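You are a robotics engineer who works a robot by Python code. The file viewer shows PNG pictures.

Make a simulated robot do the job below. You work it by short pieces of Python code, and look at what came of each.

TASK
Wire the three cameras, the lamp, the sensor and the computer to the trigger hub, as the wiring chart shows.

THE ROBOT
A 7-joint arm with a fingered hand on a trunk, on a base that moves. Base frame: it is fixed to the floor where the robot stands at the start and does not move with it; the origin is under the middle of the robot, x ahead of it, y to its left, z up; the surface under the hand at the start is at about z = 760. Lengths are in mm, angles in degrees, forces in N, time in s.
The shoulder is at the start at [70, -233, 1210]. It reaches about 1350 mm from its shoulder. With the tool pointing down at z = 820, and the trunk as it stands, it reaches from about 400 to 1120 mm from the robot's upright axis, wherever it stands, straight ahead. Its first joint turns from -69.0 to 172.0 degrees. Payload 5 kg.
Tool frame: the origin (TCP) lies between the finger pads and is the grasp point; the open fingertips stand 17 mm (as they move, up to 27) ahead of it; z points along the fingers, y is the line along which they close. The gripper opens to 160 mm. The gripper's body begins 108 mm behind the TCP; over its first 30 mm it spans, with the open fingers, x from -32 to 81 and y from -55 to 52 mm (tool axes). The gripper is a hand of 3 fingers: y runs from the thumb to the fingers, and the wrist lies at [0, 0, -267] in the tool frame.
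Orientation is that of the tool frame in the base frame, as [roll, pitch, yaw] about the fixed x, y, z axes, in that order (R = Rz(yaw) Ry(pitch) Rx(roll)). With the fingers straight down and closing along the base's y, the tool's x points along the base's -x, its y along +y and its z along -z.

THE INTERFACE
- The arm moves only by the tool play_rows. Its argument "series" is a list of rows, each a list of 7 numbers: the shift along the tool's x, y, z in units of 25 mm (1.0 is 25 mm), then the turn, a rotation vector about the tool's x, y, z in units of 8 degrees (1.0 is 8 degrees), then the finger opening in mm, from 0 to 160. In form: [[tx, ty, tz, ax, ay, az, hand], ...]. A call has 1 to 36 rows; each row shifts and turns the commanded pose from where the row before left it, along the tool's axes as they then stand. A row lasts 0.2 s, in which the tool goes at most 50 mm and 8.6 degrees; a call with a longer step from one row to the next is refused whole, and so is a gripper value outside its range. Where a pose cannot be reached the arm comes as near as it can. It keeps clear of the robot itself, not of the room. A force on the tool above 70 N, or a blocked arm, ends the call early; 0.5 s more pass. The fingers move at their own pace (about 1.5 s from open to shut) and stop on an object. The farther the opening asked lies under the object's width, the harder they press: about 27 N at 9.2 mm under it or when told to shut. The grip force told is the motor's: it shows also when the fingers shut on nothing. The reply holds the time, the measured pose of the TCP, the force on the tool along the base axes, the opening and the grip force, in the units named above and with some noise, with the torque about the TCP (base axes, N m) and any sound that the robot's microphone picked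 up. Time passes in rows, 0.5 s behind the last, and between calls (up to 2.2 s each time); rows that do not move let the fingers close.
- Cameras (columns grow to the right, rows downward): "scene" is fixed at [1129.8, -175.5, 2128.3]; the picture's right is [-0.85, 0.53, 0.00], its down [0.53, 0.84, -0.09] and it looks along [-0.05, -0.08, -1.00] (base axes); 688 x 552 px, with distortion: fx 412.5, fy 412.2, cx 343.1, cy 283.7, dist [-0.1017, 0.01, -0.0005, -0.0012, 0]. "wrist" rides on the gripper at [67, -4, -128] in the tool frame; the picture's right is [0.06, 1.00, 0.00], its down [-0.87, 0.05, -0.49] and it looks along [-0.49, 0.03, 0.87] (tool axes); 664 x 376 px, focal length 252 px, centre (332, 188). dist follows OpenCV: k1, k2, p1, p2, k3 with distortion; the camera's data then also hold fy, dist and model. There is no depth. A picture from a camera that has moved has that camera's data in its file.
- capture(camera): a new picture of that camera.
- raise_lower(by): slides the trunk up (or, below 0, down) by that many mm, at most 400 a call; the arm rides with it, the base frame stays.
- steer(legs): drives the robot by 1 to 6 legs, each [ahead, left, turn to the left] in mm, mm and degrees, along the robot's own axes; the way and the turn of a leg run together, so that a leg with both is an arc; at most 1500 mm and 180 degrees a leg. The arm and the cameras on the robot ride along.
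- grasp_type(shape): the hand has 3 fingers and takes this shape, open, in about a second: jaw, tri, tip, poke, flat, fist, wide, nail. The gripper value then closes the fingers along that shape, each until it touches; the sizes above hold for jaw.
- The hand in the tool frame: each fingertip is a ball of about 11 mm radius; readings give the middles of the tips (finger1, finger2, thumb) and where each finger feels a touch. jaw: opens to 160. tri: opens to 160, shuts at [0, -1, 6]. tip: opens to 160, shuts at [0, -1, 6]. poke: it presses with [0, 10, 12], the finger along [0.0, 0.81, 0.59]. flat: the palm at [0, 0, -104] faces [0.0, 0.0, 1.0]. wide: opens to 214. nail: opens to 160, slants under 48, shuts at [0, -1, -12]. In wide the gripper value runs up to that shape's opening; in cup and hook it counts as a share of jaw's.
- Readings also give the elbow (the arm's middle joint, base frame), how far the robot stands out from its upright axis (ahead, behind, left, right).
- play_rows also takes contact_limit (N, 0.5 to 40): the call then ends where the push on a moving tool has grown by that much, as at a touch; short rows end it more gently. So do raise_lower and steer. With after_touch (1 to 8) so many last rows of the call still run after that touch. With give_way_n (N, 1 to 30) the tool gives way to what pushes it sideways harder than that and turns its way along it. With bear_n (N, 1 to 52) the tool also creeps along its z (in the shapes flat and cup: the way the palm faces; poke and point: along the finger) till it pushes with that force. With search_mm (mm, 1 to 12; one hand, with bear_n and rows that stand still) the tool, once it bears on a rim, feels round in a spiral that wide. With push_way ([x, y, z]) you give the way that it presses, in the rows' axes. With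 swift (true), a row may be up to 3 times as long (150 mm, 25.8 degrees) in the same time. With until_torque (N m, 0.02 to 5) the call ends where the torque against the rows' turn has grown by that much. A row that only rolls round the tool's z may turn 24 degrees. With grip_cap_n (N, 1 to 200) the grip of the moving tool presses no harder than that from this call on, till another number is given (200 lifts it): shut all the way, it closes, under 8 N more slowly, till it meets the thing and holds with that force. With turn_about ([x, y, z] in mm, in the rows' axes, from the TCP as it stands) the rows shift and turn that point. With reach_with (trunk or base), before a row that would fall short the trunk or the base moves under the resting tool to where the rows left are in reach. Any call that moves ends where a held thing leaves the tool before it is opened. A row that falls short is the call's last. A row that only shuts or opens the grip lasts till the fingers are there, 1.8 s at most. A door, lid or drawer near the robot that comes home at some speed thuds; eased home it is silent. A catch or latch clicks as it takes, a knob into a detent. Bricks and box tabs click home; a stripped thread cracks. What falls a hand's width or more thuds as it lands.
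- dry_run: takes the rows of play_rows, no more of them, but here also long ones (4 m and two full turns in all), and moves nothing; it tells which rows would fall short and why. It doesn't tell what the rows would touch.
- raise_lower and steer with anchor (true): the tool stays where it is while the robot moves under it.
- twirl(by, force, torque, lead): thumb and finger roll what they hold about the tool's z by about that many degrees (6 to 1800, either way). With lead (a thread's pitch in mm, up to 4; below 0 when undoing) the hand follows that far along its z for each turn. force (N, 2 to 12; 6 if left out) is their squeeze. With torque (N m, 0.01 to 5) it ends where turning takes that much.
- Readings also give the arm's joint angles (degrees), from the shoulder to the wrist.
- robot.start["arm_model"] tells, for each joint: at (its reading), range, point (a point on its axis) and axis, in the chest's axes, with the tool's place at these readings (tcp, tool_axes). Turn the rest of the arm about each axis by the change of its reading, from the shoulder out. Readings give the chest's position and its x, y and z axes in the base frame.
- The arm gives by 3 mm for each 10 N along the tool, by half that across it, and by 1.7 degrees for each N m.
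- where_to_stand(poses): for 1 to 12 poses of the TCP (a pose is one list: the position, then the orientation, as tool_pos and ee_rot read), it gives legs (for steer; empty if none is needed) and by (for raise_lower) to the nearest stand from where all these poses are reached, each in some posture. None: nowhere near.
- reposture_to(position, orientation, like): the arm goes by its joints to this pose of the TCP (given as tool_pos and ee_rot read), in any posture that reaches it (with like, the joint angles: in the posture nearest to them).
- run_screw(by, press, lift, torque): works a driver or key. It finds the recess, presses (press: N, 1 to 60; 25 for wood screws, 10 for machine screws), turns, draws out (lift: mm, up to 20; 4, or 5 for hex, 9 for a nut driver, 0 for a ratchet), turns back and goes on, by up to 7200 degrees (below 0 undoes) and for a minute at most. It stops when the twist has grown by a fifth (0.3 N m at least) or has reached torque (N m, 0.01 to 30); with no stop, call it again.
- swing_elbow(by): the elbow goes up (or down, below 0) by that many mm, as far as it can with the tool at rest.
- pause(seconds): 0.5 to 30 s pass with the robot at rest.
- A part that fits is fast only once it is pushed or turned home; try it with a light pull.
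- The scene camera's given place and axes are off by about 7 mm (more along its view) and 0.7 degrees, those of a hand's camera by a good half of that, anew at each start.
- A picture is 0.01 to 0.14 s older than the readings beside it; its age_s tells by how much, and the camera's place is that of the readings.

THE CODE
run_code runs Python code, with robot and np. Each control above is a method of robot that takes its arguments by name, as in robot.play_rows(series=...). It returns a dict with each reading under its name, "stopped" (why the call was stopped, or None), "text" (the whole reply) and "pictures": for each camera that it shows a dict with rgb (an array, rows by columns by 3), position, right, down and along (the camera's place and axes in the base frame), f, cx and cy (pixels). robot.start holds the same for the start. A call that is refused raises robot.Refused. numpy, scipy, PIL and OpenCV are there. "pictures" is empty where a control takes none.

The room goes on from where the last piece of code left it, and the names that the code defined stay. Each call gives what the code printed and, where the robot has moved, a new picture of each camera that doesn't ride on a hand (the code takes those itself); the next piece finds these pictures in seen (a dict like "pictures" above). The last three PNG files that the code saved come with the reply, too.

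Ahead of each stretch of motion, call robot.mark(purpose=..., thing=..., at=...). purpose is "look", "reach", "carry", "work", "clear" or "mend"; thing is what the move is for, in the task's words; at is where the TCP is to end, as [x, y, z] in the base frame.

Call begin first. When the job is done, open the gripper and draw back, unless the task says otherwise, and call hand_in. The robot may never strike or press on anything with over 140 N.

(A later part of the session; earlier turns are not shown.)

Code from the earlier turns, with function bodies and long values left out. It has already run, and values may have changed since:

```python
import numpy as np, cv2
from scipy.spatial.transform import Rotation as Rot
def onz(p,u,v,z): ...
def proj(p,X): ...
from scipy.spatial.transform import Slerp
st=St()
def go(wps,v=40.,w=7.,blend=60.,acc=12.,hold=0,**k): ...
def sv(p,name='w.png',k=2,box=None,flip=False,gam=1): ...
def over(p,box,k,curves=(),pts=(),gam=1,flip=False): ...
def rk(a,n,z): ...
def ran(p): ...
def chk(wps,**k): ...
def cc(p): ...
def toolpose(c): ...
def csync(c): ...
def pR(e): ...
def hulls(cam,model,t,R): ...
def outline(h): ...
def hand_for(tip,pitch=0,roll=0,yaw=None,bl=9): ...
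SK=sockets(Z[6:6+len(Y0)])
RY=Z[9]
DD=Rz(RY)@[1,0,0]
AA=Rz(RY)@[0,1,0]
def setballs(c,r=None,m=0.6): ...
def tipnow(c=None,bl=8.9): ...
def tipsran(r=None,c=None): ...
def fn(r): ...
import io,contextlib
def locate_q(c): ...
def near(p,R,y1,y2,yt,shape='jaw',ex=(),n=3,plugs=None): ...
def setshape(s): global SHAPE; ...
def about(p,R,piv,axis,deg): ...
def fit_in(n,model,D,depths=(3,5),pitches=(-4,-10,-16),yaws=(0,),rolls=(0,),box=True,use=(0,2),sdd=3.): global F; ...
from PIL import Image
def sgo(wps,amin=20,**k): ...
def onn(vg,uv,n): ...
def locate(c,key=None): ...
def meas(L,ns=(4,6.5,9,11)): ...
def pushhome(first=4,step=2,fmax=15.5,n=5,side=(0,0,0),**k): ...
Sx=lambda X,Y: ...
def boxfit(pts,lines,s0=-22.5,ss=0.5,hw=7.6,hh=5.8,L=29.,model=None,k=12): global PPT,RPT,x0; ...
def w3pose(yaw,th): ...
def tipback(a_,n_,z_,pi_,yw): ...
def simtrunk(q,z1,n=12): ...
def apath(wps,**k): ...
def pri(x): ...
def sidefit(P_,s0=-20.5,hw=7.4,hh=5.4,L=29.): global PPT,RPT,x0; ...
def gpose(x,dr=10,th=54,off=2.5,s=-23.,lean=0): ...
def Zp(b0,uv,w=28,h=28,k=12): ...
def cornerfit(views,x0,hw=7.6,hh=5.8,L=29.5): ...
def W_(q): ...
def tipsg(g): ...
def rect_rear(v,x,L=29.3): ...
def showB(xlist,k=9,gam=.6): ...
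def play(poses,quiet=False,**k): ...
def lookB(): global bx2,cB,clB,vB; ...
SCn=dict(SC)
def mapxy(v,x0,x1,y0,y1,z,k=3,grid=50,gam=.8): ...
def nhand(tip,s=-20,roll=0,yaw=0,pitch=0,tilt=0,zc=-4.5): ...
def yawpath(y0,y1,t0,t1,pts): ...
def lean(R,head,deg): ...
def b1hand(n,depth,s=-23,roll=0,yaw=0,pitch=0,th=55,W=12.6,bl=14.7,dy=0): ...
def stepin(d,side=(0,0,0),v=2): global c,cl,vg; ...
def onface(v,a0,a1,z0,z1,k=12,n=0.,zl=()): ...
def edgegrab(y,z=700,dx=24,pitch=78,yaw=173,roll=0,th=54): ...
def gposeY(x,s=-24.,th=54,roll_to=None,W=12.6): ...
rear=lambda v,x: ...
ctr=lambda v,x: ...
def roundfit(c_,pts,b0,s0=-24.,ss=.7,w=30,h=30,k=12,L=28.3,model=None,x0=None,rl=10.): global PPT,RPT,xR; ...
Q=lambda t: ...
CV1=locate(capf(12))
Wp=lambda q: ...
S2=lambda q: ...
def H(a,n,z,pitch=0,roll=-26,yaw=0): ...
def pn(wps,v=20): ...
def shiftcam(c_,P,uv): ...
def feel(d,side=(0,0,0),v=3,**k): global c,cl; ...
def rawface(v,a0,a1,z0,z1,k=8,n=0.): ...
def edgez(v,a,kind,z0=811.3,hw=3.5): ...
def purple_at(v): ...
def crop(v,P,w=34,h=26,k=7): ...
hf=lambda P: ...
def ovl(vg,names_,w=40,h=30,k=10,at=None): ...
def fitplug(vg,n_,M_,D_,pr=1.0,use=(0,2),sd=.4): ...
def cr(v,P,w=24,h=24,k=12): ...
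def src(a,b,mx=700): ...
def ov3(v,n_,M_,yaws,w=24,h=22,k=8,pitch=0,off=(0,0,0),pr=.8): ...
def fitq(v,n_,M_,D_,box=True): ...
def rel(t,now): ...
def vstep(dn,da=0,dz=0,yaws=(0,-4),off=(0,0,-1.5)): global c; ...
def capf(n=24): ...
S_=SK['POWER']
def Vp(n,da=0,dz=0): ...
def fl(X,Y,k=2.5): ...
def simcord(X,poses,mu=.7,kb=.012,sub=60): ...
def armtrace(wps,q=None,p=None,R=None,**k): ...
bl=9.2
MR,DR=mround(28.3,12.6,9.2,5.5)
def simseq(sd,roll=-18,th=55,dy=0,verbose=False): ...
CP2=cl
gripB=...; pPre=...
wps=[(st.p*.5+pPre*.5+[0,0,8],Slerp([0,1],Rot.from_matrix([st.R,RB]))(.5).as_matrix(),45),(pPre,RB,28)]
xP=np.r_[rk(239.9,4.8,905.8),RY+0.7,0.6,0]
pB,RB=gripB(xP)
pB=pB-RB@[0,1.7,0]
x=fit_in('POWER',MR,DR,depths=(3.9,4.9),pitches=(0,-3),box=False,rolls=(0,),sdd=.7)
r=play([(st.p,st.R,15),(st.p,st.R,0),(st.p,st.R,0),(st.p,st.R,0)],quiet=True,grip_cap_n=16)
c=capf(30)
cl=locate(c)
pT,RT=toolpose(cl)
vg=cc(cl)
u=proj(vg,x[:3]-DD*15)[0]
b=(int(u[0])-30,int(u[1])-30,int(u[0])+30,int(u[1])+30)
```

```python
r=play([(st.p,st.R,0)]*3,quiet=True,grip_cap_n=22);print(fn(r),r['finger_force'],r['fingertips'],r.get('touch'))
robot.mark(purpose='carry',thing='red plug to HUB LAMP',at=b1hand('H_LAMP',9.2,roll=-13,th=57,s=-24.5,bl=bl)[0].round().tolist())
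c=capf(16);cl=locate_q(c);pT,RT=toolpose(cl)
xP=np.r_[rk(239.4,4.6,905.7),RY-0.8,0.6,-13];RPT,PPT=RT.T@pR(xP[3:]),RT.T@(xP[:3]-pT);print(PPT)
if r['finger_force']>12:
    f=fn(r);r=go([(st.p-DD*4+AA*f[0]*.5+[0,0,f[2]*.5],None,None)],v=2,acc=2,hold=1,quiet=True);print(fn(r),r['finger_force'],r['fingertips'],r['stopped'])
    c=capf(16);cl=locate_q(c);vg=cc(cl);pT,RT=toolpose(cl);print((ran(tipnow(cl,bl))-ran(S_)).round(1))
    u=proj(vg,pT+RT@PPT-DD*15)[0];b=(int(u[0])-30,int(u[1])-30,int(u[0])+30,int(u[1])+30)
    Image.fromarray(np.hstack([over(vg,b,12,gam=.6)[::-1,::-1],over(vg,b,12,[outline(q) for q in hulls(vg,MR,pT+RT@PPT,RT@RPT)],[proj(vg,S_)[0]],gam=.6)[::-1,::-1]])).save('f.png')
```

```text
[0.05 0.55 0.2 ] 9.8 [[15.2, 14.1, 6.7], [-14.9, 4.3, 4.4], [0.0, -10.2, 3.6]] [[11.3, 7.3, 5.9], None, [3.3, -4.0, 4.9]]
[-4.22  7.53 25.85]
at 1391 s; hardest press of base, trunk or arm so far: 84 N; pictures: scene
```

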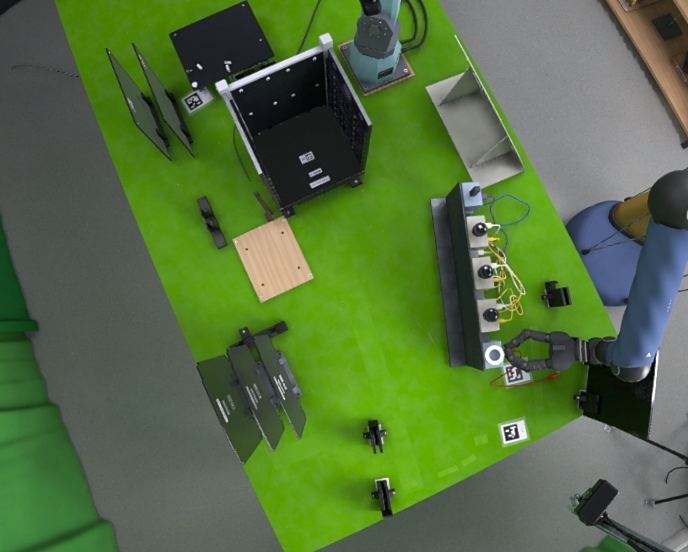

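```python
r=play([(st.p,st.R,0)]*4,quiet=True,grip_cap_n=26);print(fn(r),r['finger_force'],r['width'],r['fingertips'],r.get('touch'))
```

```text
[-0.46  0.5  -0.05] 11.8 1.6 [[15.2, 14.1, 6.7], [-14.7, 3.9, 3.6], [0.0, -10.2, 3.6]] [[10.8, 6.3, 6.1], None, [4.3, -3.0, 5.5]]
at 1391 s; hardest press of base, trunk or arm so far: 84 N; pictures: scene
```

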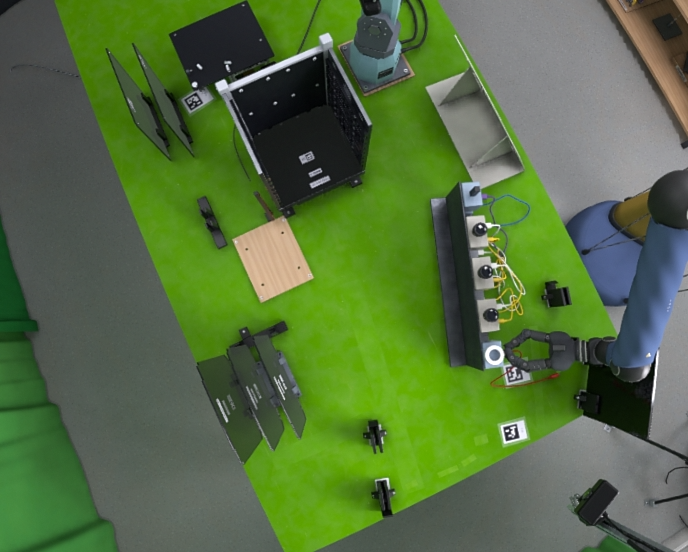

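```python
def showheld(c_,n_,w=30,h=30,k=12,gam=.6):
    vg=cc(c_);pT,RT=toolpose(c_);u=proj(vg,pT+RT@PPT+RT@RPT@[-12,0,0])[0];b=(int(u[0])-w,int(u[1])-h,int(u[0])+w,int(u[1])+h)
    Image.fromarray(np.hstack([over(vg,b,k,gam=gam)[::-1,::-1],over(vg,b,k,[outline(q) for q in hulls(vg,MR,pT+RT@PPT,RT@RPT)],[proj(vg,SK[n_])[0]],gam=gam)[::-1,::-1]])).save('f.png');return b
for d_ in (4,4):
    f=fn(r);r=go([(st.p-DD*d_+AA*f[0]*.4+[0,0,f[2]*.4],None,None)],v=2,acc=2,hold=1,quiet=True);print(fn(r),r['finger_force'],r['fingertips'],r['stopped'])
    c=capf(16);cl=locate_q(c);print((ran(tipnow(cl,bl))-ran(S_)).round(1))
    if fn(r)[1]<-5 or r['stopped']: break
b=showheld(cl,'POWER')
```

```text
[ 1.03 -1.39  0.6 ] 25.7 [[15.4, 14.8, 6.5], [-15.4, 0.8, 3.2], [0.3, -9.4, 4.2]] None
[-0.5 -1.3 -0.4]
[-0.27 -0.13  0.5 ] 22.0 [[14.9, 13.4, 7.2], [-15.4, 0.8, 3.2], [0.2, -9.8, 4.7]] None
[-1.5  2.6 -1. ]
at 1394 s; hardest press of base, trunk or arm so far: 84 N; pictures: scene, f.png
```

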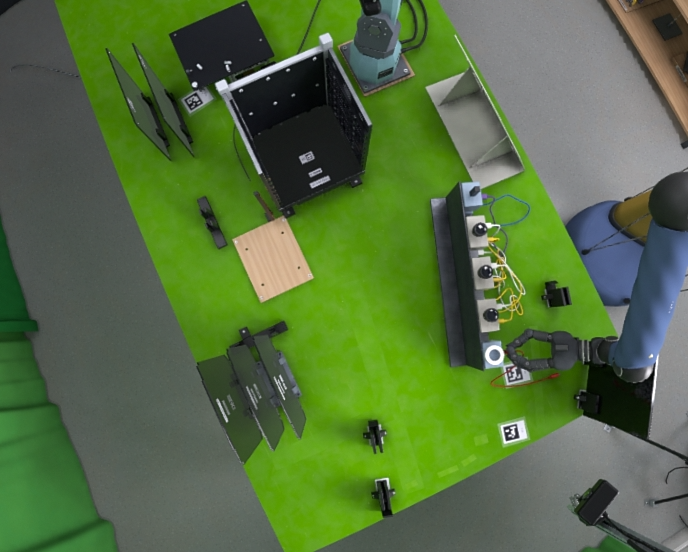

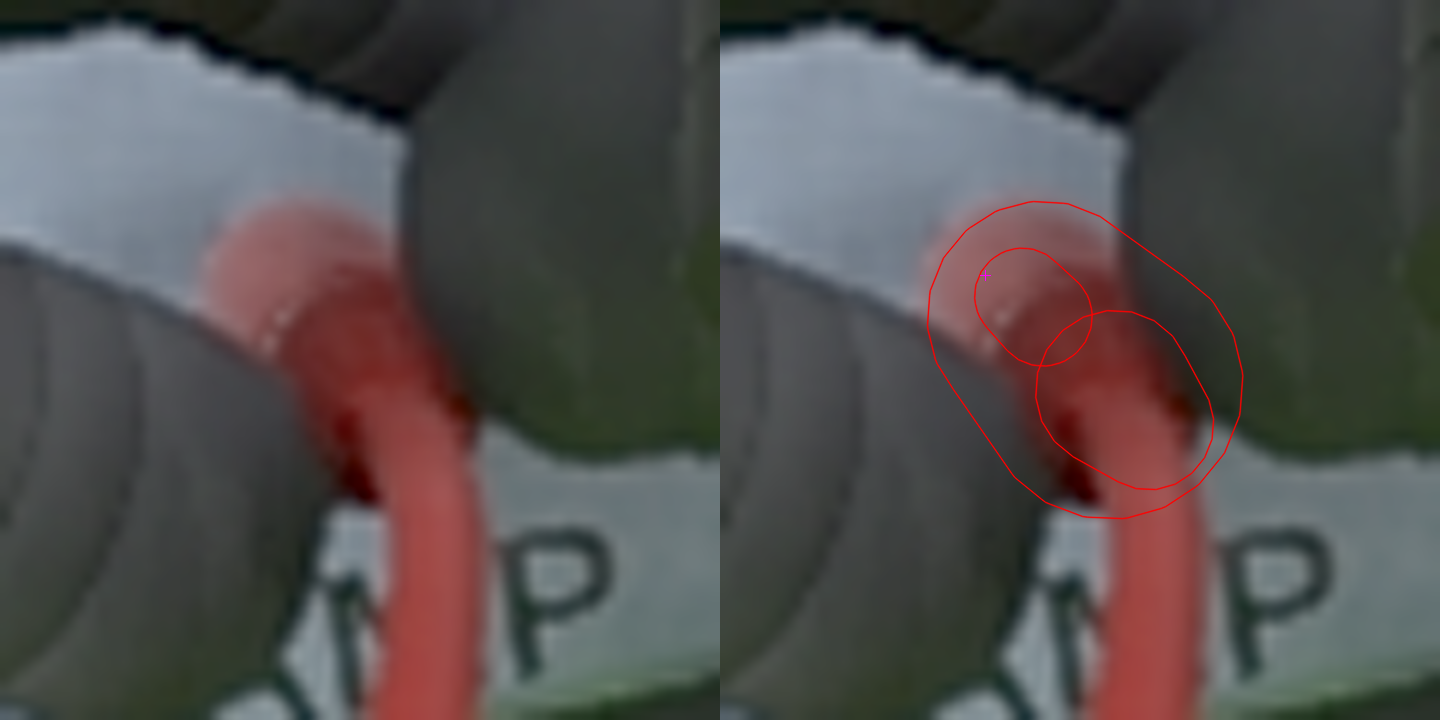

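```python
print(r['touch'],r['fingertips'])
t=np.array(r['fingertips']);print([(RPT.T@(q-PPT)).round(1) for q in t],[None if q is None else (RPT.T@(np.array(q)-PPT)).round(1) for q in r['touch']])
S_=SK['H_LAMP'];b0_=b[:2]
x=roundfit(cl,dict(F=(308,300),R=(378,395)),b0_,s0=-25.0,model=MR)
wps=[(*H(236,24,900,3,-13),0),(*H(205,30,850,6,-13),0),(*H(170,24,818,3,-13),0),(*H(160.2,13,811.6,1,-13),0)]
print(pn(wps),apath(wps));chk(wps)
```

```text
[[10.7, 7.4, 6.4], None, [2.0, -1.9, 4.3]] [[14.9, 13.4, 7.2], [-15.4, 0.8, 3.2], [0.2, -9.8, 4.7]]
[array([-24.1,  12.9,  -1.2]), array([-14.7, -12.7,  17.5]), array([-23.5, -14.6,   0.9])] [array([-23.9,   5.6,  -0.3]), None, array([-23.1,  -6.8,   3.2])]
res [ 0. -0. -0. -0.  0.] ypr [ -1.6  -1.2 -17.4] tip [78.9  1.4 95.1] balls [[-25.6, 12.2, -0.3], [-15.2, -14.5, 16.2], [-24.4, -15.3, -0.3]]
[('H_T1', (11.3, 'th0.25')), ('holder1', (23.5, 'palm')), ('holder2', (24.7, 'cam')), ('tops', (25.1, 'f20.0')), ('hub', (25.3, 'f2nail')), ('plate', (33.0, 'f1nail'))] ((59, 'holder1'), 14, array([  73.,   50., -124.,   88.,  -46.,  -63.,  115.]), array([ 405.,  -75., 1398.]))
7 clear (23, 'holder1') | every row is in reach
at 1394 s; hardest press of base, trunk or arm so far: 84 N; pictures: scene, f.png
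```

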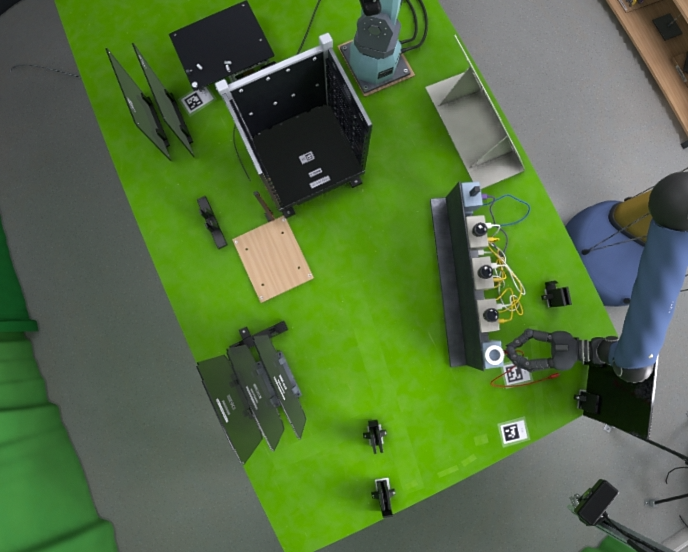

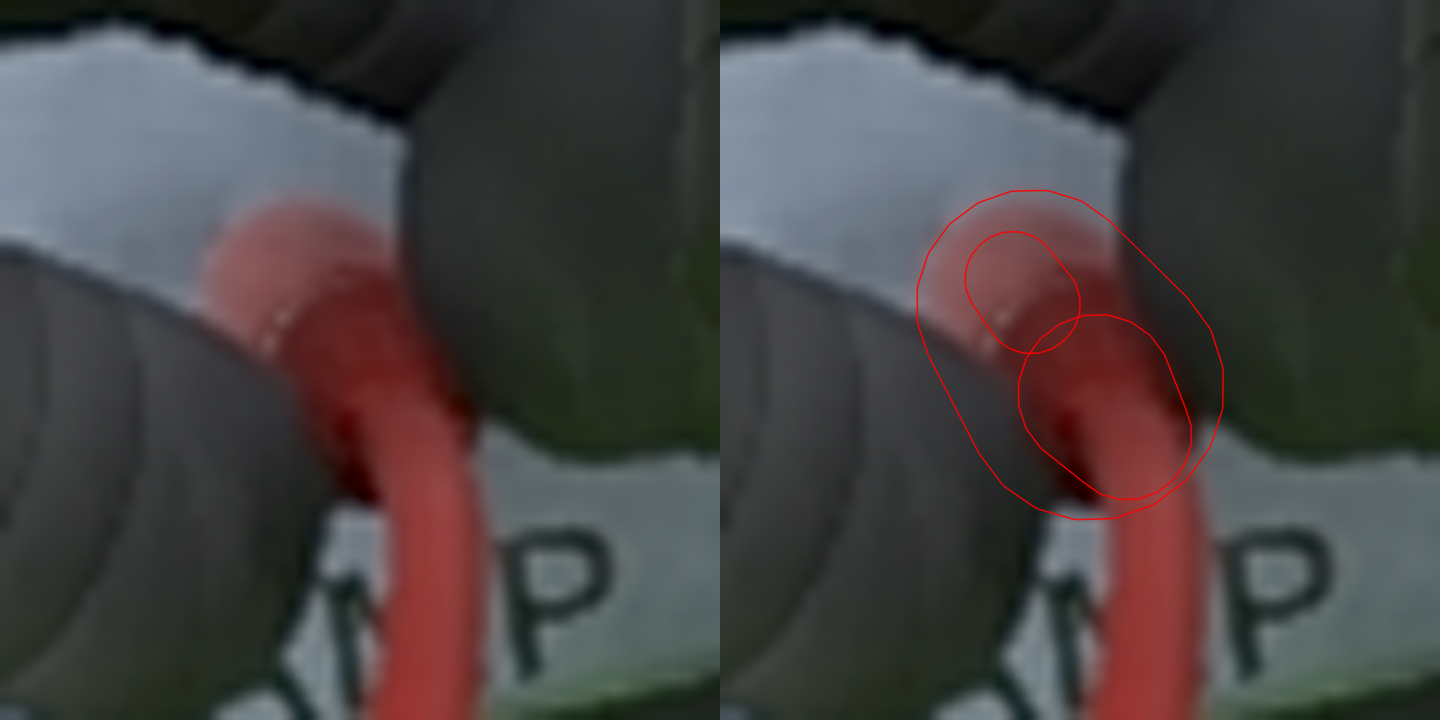

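```python
x=roundfit(cl,dict(F=(311,307),R=(376,393)),b0_,s0=-24.5,model=MR);csync(cl)
ro=-16
wps=[(*H(238,17,903,2,ro),0),(*H(212,21,855,6,ro),0),(*H(170,19,819,3,ro),0),(*H(160.2,10,811.6,0.5,ro),0)]
print(pn(wps))
r=sgo(wps,amin=40,v=16,w=5,blend=20,acc=5,hold=2,grip_cap_n=18);print(r['fingertips'],r.get('touch'))
c=capf(40);cl=locate(c);b=showheld(cl,'H_LAMP',gam=.55);b0_=b[:2];sv(c,'w.png',2,flip=True);print((ran(tipnow(cl,bl))-ran(S_)).round(1))
```

```text
res [-0. -0. -0. -0.  0.] ypr [ -1.9  -0.1 -17.4] tip [78.8  1.8 94.6] balls [[-25.1, 12.2, -0.5], [-15.0, -14.5, 16.2], [-23.9, -15.4, -0.5]]
[('H_T1', (9.8, 'th0.25')), ('hub', (22.1, 'f2nail')), ('tops', (25.0, 'f2nail')), ('holder1', (25.2, 'palm')), ('plate', (30.1, 'f1nail')), ('holder2', (30.5, 'cam'))]
11 clear (22, 'holder1') | every row is in reach
arm ((55, 'holder1'), 13, array([  72.,   48., -124.,   86.,  -50.,  -64.,  116.]), array([ 409.,  -60., 1390.]))
t 1396.7 pos [703.4, 95.8, 820.2] rot [157.3, 52.4, 123.8] F [0.5, -0.3, -0.9] M [-0.02, 0.0, 0.02] w 0.1 gf 15.7 stop None
[[14.7, 15.0, 7.4], [-15.4, 0.8, 3.2], [-0.4, -8.7, 4.4]] [[10.9, 9.0, 6.8], None, [2.1, -1.5, 5.3]]
sockets [] shift [0. 0. 0. 0. 0. 0.] res None
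[-0.8 12.2 -0.6]
at 1397 s; hardest press of base, trunk or arm so far: 84 N; pictures: scene, f.png, w.png
```

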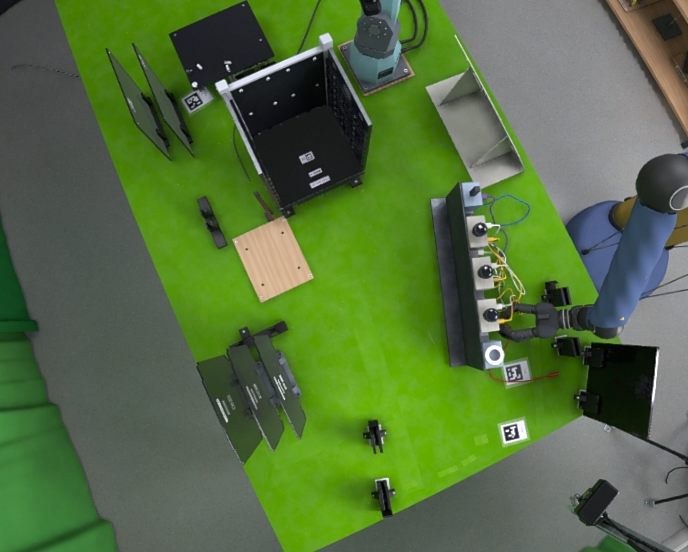

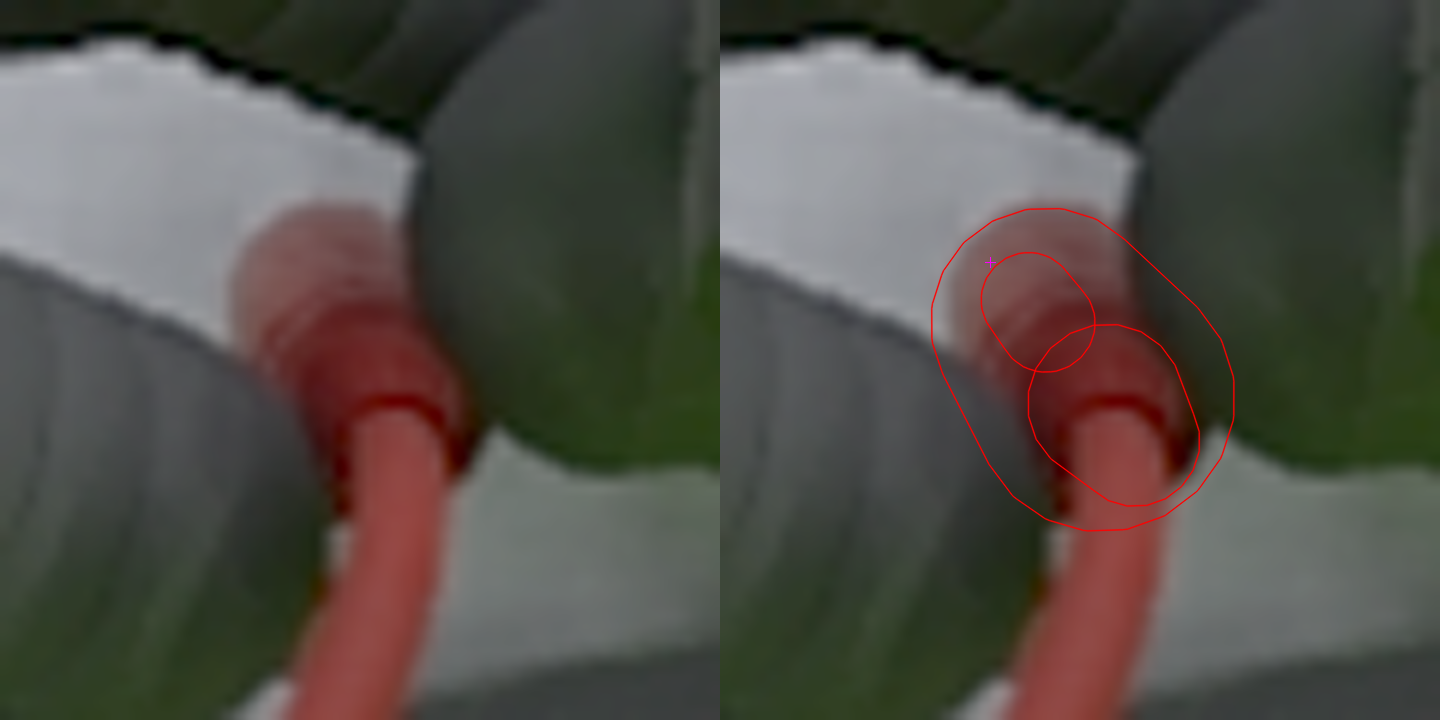

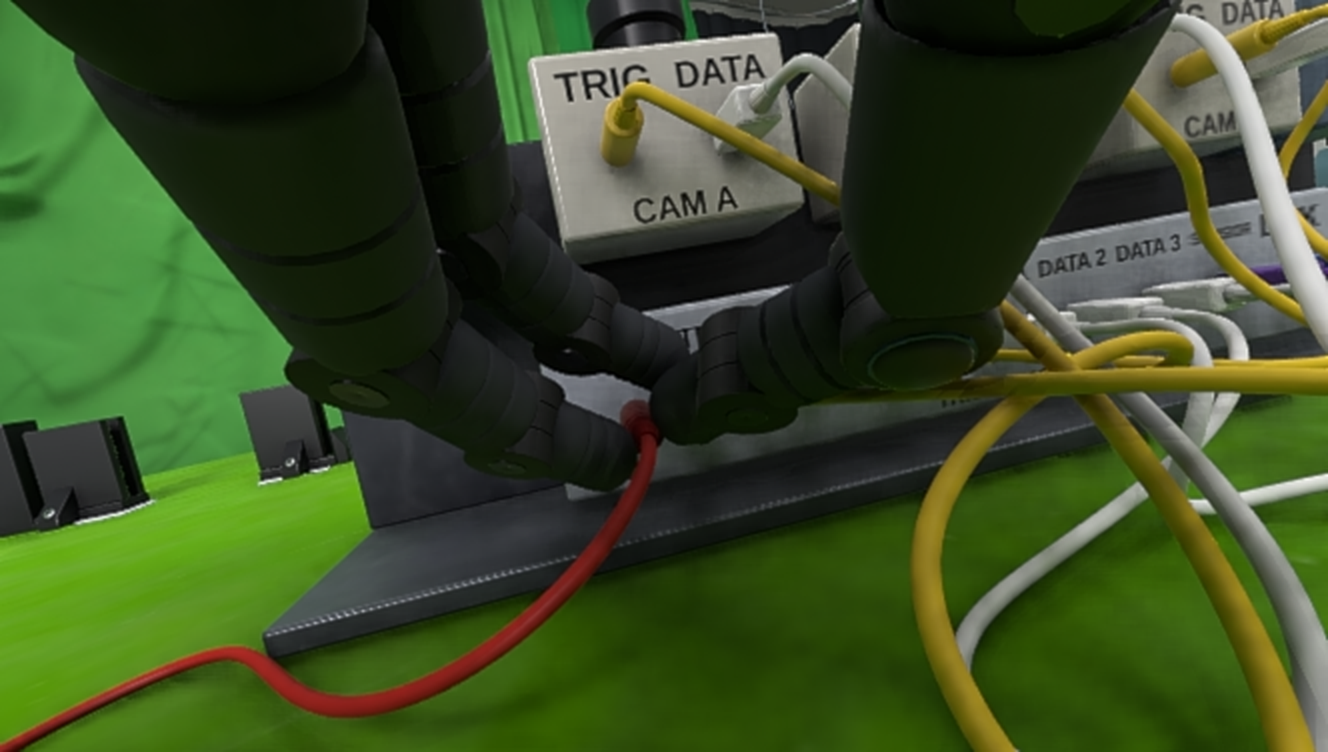

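```python
CL1=c;vg=cc(c)
A=onface(vg,200,90,770,940,k=4);B=onface(cc(CV1),200,90,770,940,k=4);C_=onface(cc(CP2),200,90,770,940,k=4)
Image.fromarray(np.hstack([A,B,C_])).save('o.png')
```

```text
at 1397 s; hardest press of base, trunk or arm so far: 84 N; pictures: o.png
```

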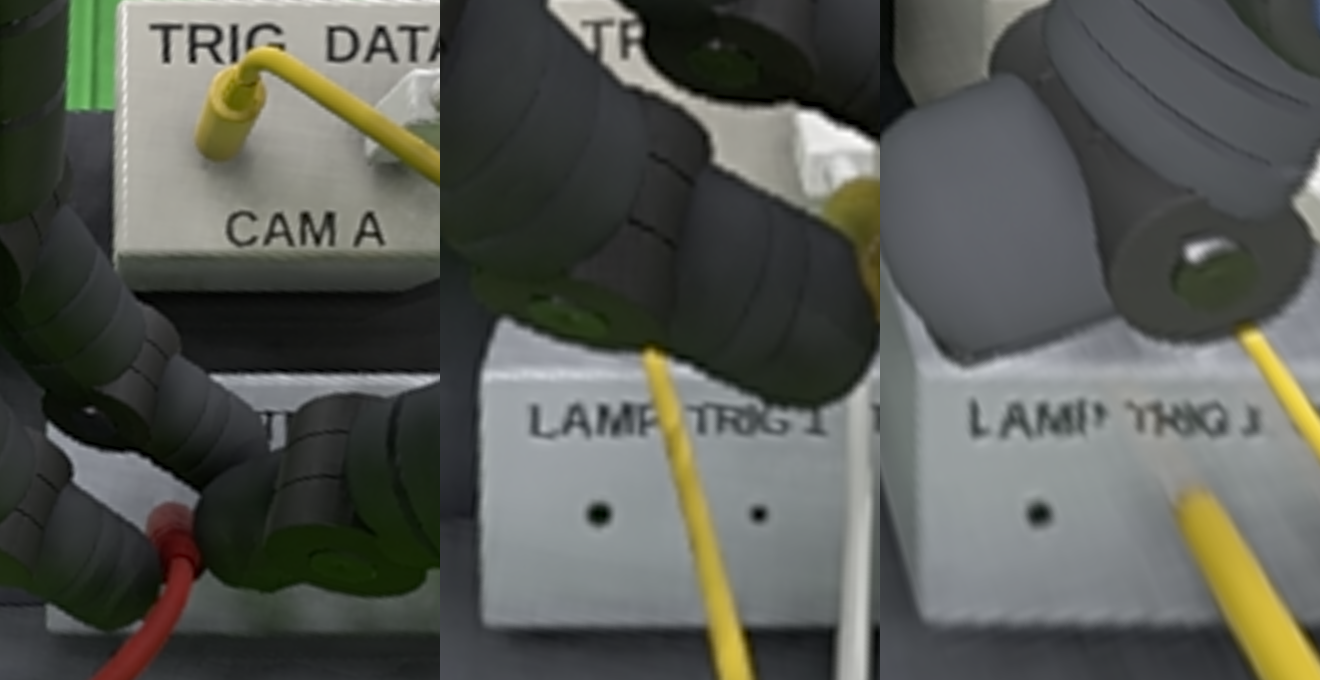

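```python
def edge1(v,a0,a1,z0,z1,axis):
    im,Z=rawface(v,a0,a1,z0,z1,k=8);g=im.mean(2);A=np.linspace(a0,a1,g.shape[1])
    pr=g.mean(1-axis);d=np.abs(np.gradient(pr));X=Z if axis==0 else A;i=d.argmax();s_=slice(max(0,i-8),i+9);w=d[s_]**2;return (w*X[s_]).sum()/w.sum()
vr=cc(CV1)
e=[(edge1(v,195,184,782.5,788,1),edge1(v,195,184,822,830,1),edge1(v,150,120,776,789,0),edge1(v,188,183,777,788,0)) for v in (vg,vr)];print(np.round(e,2))
Image.fromarray(np.hstack([onface(v,196,150,775,850,k=10) for v in (vg,vr)])).save('o.png')
```

```text
[[188.42 184.45 781.91 787.28]
 [189.46 189.91 783.36 783.5 ]]
at 1397 s; hardest press of base, trunk or arm so far: 84 N; pictures: o.png
```

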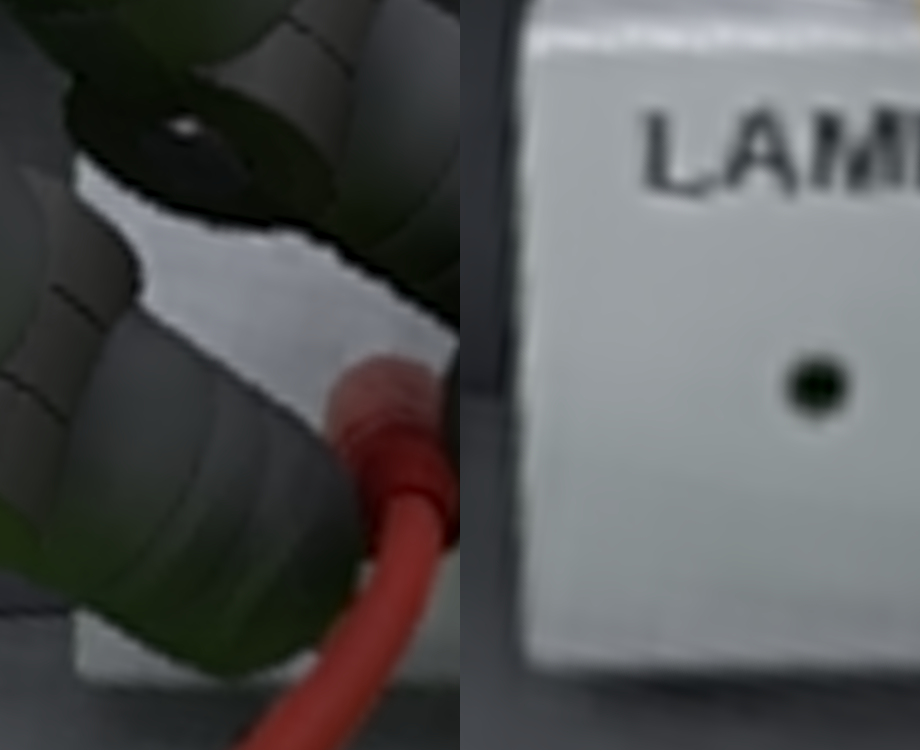

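```python
coff=AA*1.15+np.array([0,0,1.55]);cl=dict(c);cl['position']=np.array(c['position'])+coff
x=roundfit(cl,dict(F=(335,308),R=(379,410),RE=(397,450)),b0_,s0=-24.5,model=MR);csync(cl)
```

```text
res [-0.1 -0.2  0.2  0.6 -0.1 -0.4 -0. ] ypr [ -2.8  -0.2 -16.5] tip [-0.9 11.7  1.4] balls [[-25.6, 13.1, 0.4], [-14.7, -14.5, 16.0], [-23.4, -15.0, 0.4]]
at 1397 s; hardest press of base, trunk or arm so far: 84 N; pictures: f.png
```

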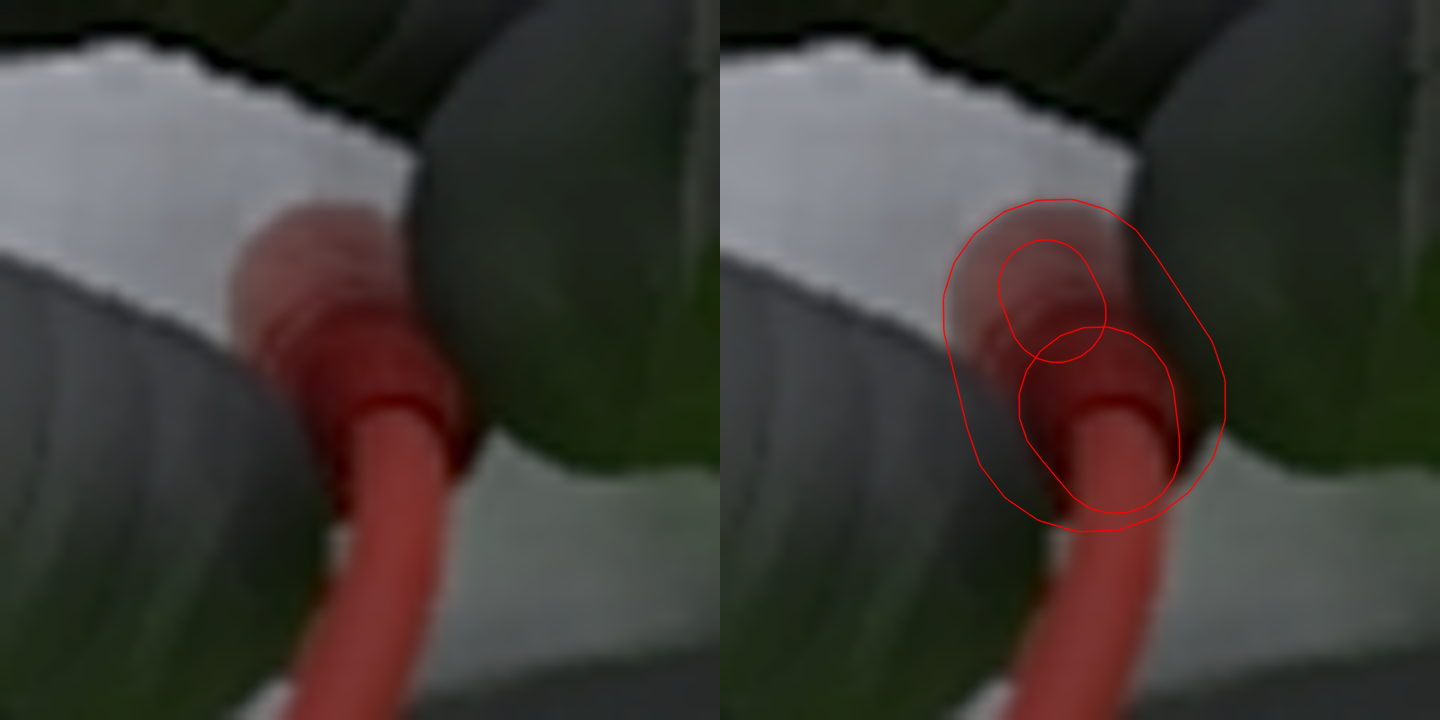

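```python
robot.mark(purpose='work',thing='red plug into HUB LAMP',at=hand_for(S_+DD*9.2,roll=-16.5,bl=bl)[0].round().tolist())
def hubcam(c_):
    v=cc(c_);da=189.5-edge1(v,194,184,782.8,787,1);dz=783.36-edge1(v,150,125,777,789,0);q=dict(c_);o=AA*da+[0,0,dz];q['position']=np.array(c_['position'])+o;print('hub offset',round(da,2),round(dz,2));return q,o
p,R=H(160.2,2.0,811.3,0,-16.5);print(pn([(p,R,0),(p+DD*11,R,0)]))
r=go([(p,R,0)],v=5,w=2,acc=3,hold=2,quiet=True);print(fn(r),r['fingertips'])
c=capf(30);cl,coff=hubcam(c);b=showheld(cl,'H_LAMP',gam=.55);b0_=b[:2];print((ran(tipnow(cl,bl))-ran(S_)).round(1))
```

```text
[('H_T1', (2.4, 'th1.0')), ('hub', (2.7, 'f2nail')), ('plate', (24.8, 'f1nail')), ('tops', (26.9, 'f21.25')), ('holder1', (28.1, 'wrist'))]
[0.16 0.31 0.19] [[14.6, 15.7, 7.8], [-15.0, 3.6, 3.5], [-0.2, -9.5, 3.7]]
hub offset 0.91 -0.01
[1.  0.9 0.2]
at 1398 s; hardest press of base, trunk or arm so far: 84 N; pictures: scene, f.png
```

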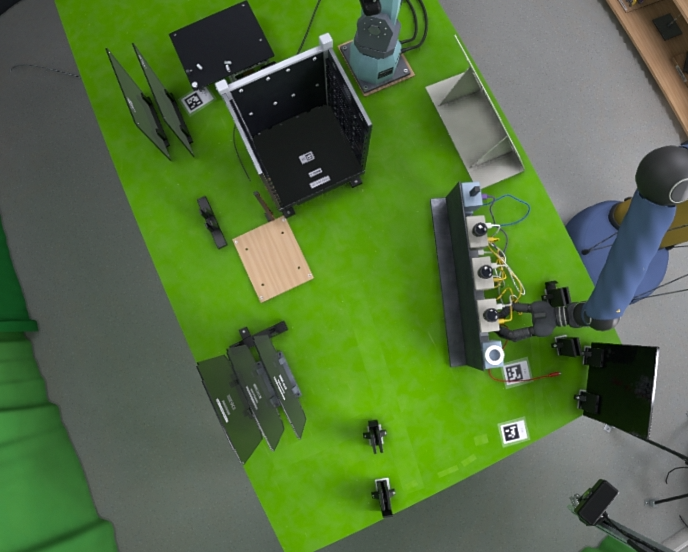

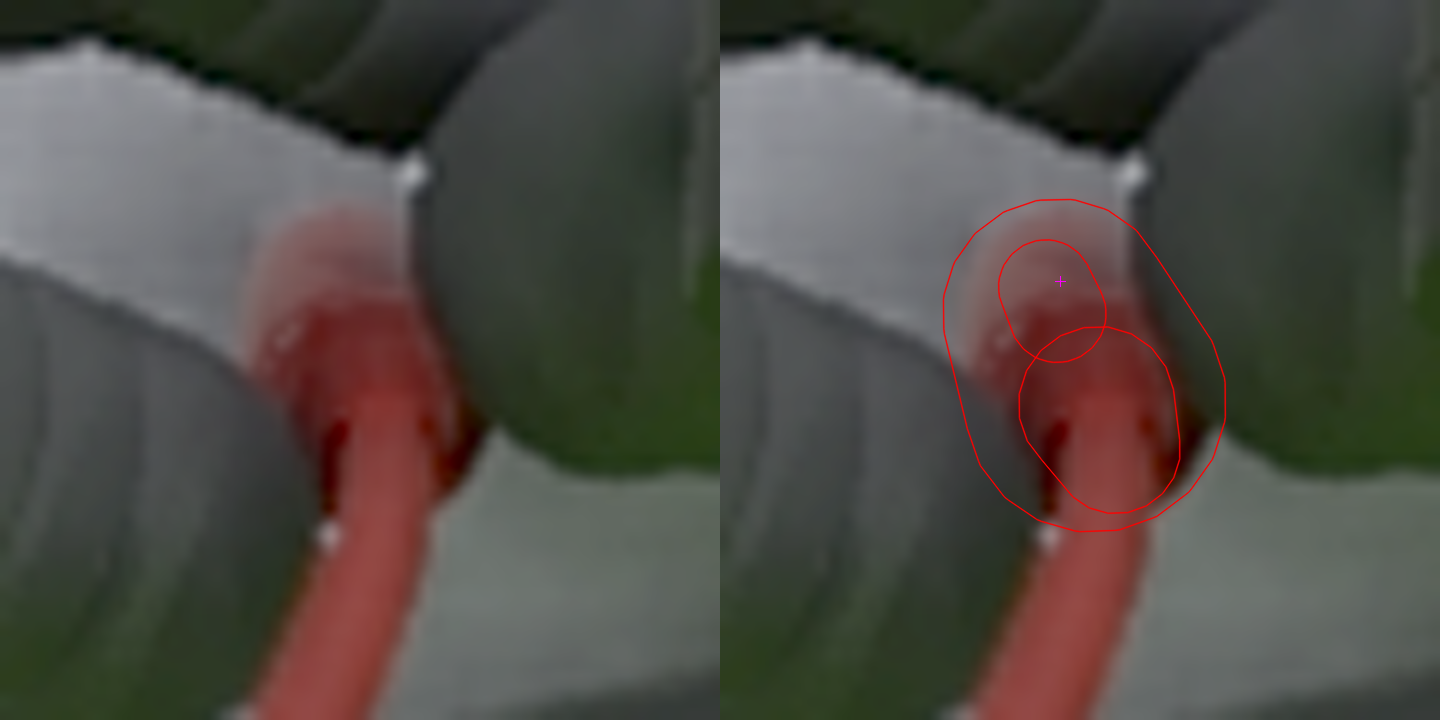

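```python
x=roundfit(cl,dict(F=(351,308),R=(374,410),RE=(385,450)),b0_,s0=-24.3,model=MR);csync(cl)
p,R=H(160.2,-3.0,811.3,0,xR[5]);pm,Rm=H(160.2,0.6,811.3,0,xR[5]);print(pn([(p,R,0),(p+DD*6.5,R,0)]))
r=play([(pm,Rm,0),((pm+p)/2,R,0),(p,R,0),(p,R,0),(p,R,0)],quiet=True,grip_cap_n=26);print(fn(r),r['finger_force'],r['fingertips'])
c=capf(30);cl,coff=hubcam(c);b=showheld(cl,'H_LAMP',gam=.55);b0_=b[:2];print((ran(tipnow(cl,bl))-ran(S_)).round(1))
```

```text
res [ 0.  -0.2 -0.   0.6  0.  -0.4 -0. ] ypr [ -1.9  -0.  -16. ] tip [-0.2  1.2  0. ] balls [[-25.3, 13.7, 0.4], [-13.9, -11.4, 17.2], [-23.3, -15.7, 0.4]]
[('H_T1', (0.8, 'th1.0')), ('hub', (1.1, 'f2nail')), ('plate', (24.9, 'f1nail')), ('tops', (26.4, 'f21.0')), ('holder1', (28.6, 'wrist'))]
[-0.34  3.47  0.08] 26.4 [[14.9, 15.1, 7.9], [-14.7, 1.0, 3.0], [-0.3, -7.0, 4.6]]
hub offset 1.52 -0.68
[ 0.1 -1.9 -0.2]
at 1399 s; hardest press of base, trunk or arm so far: 84 N; pictures: scene, f.png
```

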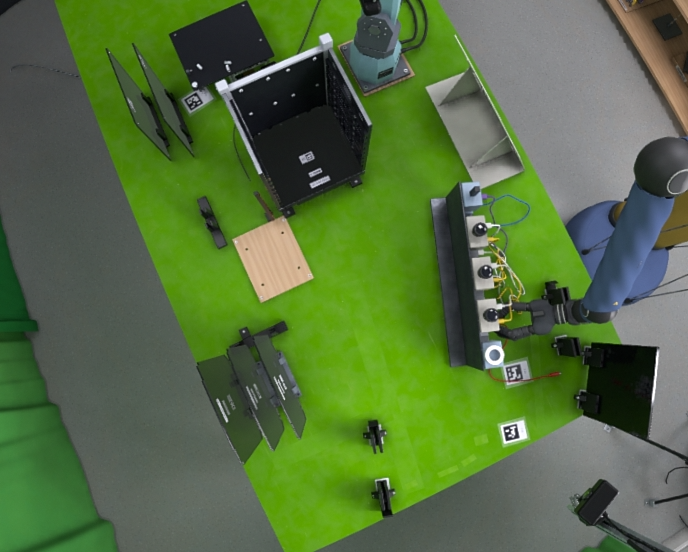

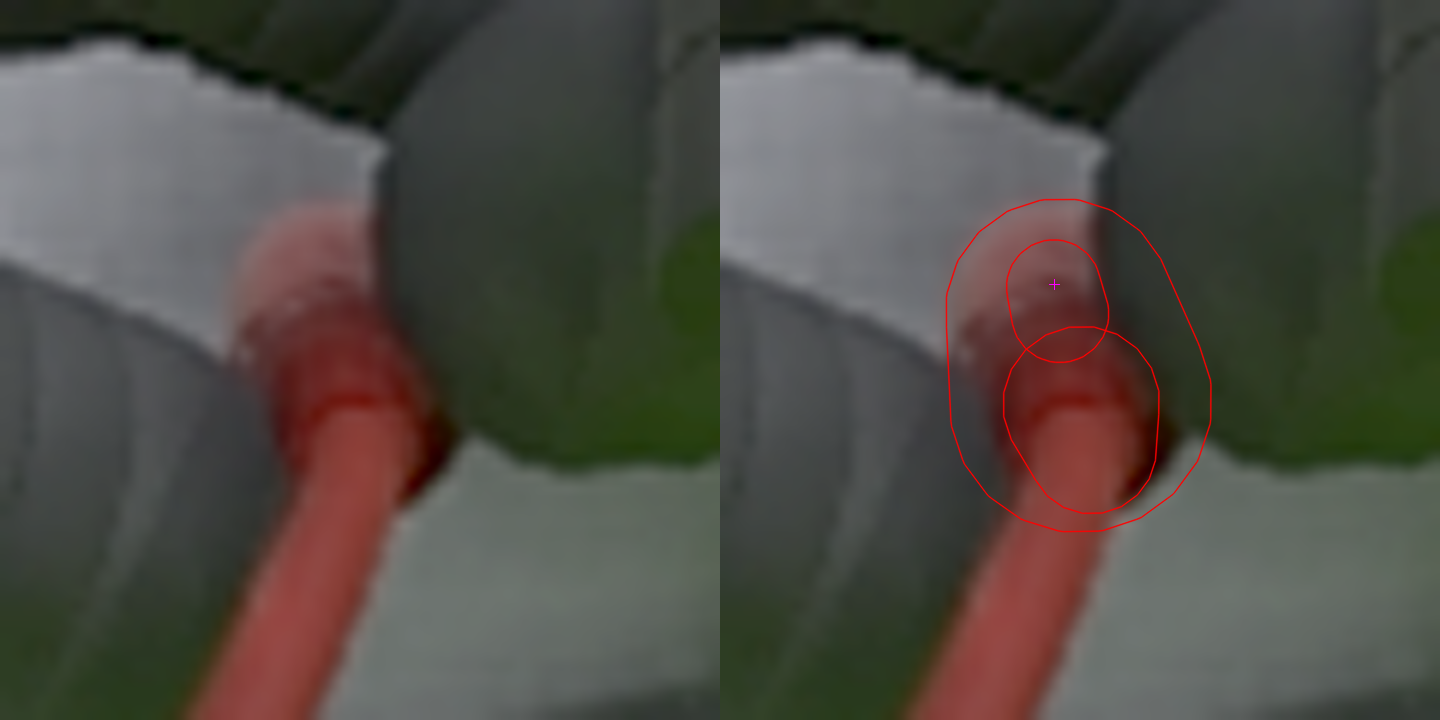

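```python
def lampstep(d,side=(0,0,0),roll=0,**k):
    global c,cl,coff,b0_
    p,R=st.p,st.R
    if roll: 
        pT,RT=toolpose(cl);p,R=about(st.p,st.R,st.p+(pT+RT@PPT-pT),DD,roll)
    r=go([(p+DD*d+np.array(side),R,None)],v=2,w=3,acc=2,hold=2,quiet=True,**k)
    c=capf(20)
    with contextlib.redirect_stdout(io.StringIO()): cl,coff=hubcam(c)
    T=tipsran(c=cl)-ran(S_);b0_=showheld(cl,'H_LAMP',gam=.55)[:2]
    print('t',r['time_s'],'F',fn(r).round(1),'gf',r['finger_force'],'tip',(ran(tipnow(cl,bl))-ran(S_)).round(1),'mid',((T[0]+T[2])/2).round(1),'f2',T[1].round(1),'off',(ran(S_+coff)-ran(S_)).round(1),r['fingertips'],r.get('heard'),r['stopped']);return r
r=lampstep(5,-AA*0.3,roll=-7)
```

```text
t 1400.4 F [ 0.4  8.2 -0.1] gf 26.2 tip [-1.3 -2.6 -0.1] mid [-1.4 30.5  0.7] f2 [-7.9 21.2 20.1] off [-0.2  0.   2.1] [[14.9, 15.1, 7.9], [-14.7, 1.0, 3.0], [-0.3, -7.0, 4.6]] None None
at 1400 s; hardest press of base, trunk or arm so far: 84 N; pictures: scene, f.png
```

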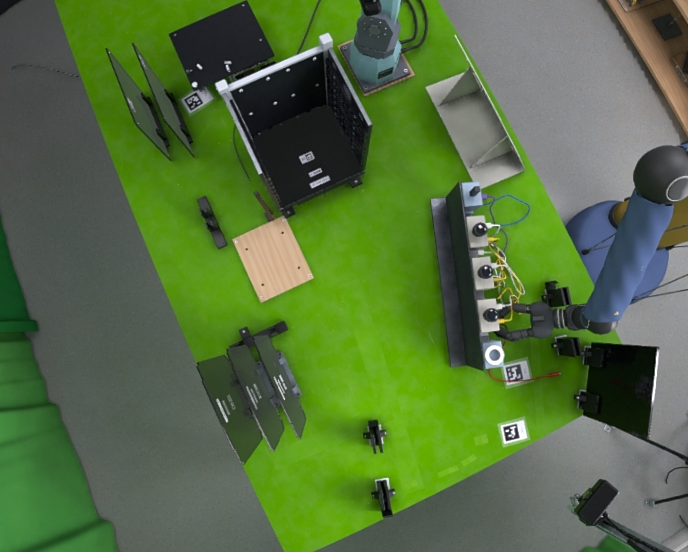

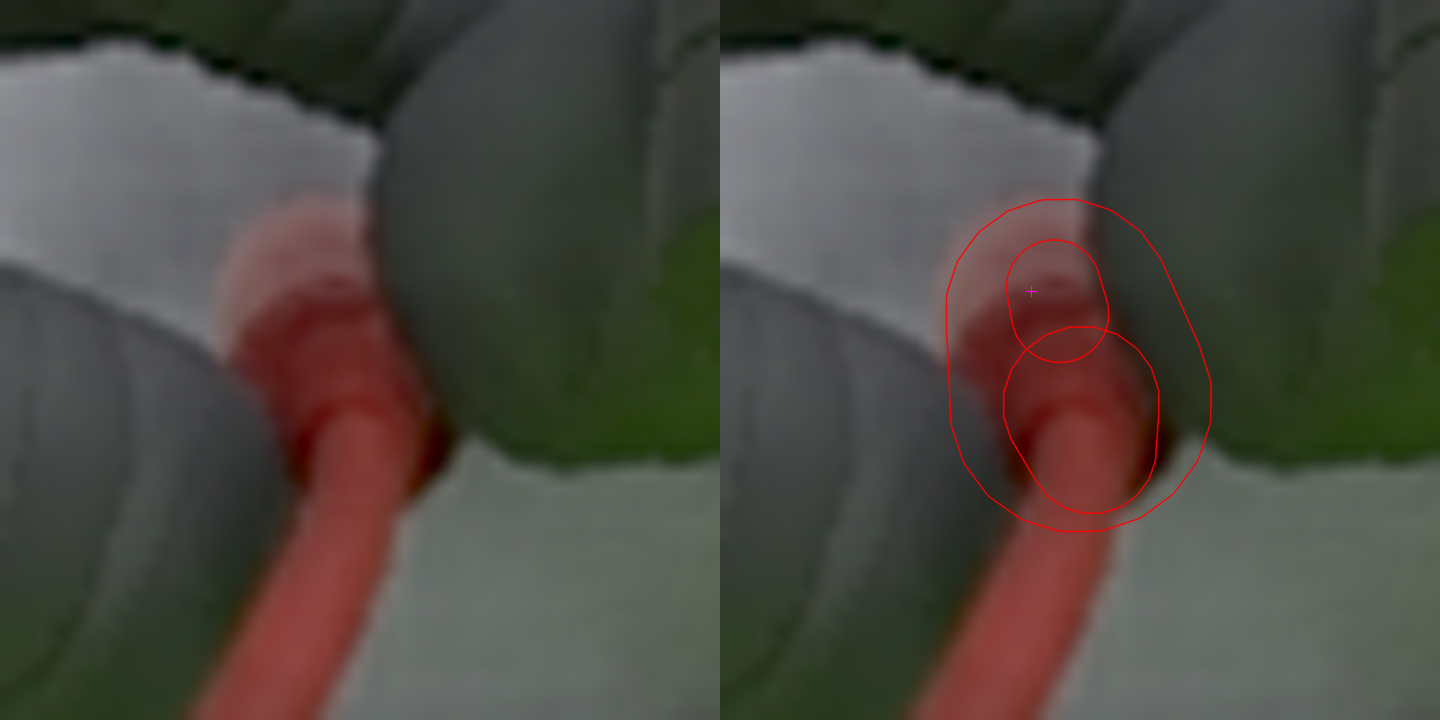

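```python
for i in range(4):
    f=fn(st.last);r=lampstep(2.4,AA*(0.5 if i==0 else f[0]*.5)+[0,0,f[2]*.5])
    if r.get('heard') or r['stopped'] or fn(r)[1]>14.5:break
```

```text
t 1401.3 F [-0.6 11.6 -0.4] gf 26.1 tip [ 0.5 -4.8 -0.2] mid [ 0.5 28.2  0.6] f2 [-6.  18.9 20. ] off [ 2.6  0.  -0.1] [[14.9, 15.1, 7.9], [-14.7, 1.0, 3.0], [-0.3, -7.0, 4.6]] None None
HEARD 1402.2 snap
t 1402.2 F [-0.5  9.   0.1] gf 26.2 tip [ 0.1 -9.5 -1.3] mid [ 0.1 23.6 -0.5] f2 [-6.4 14.3 18.9] off [1.3 0.  0.5] [[14.9, 15.1, 7.9], [-14.7, 1.0, 3.0], [-0.3, -7.0, 4.6]] snap None
at 1402 s; hardest press of base, trunk or arm so far: 84 N; pictures: scene, f.png
```

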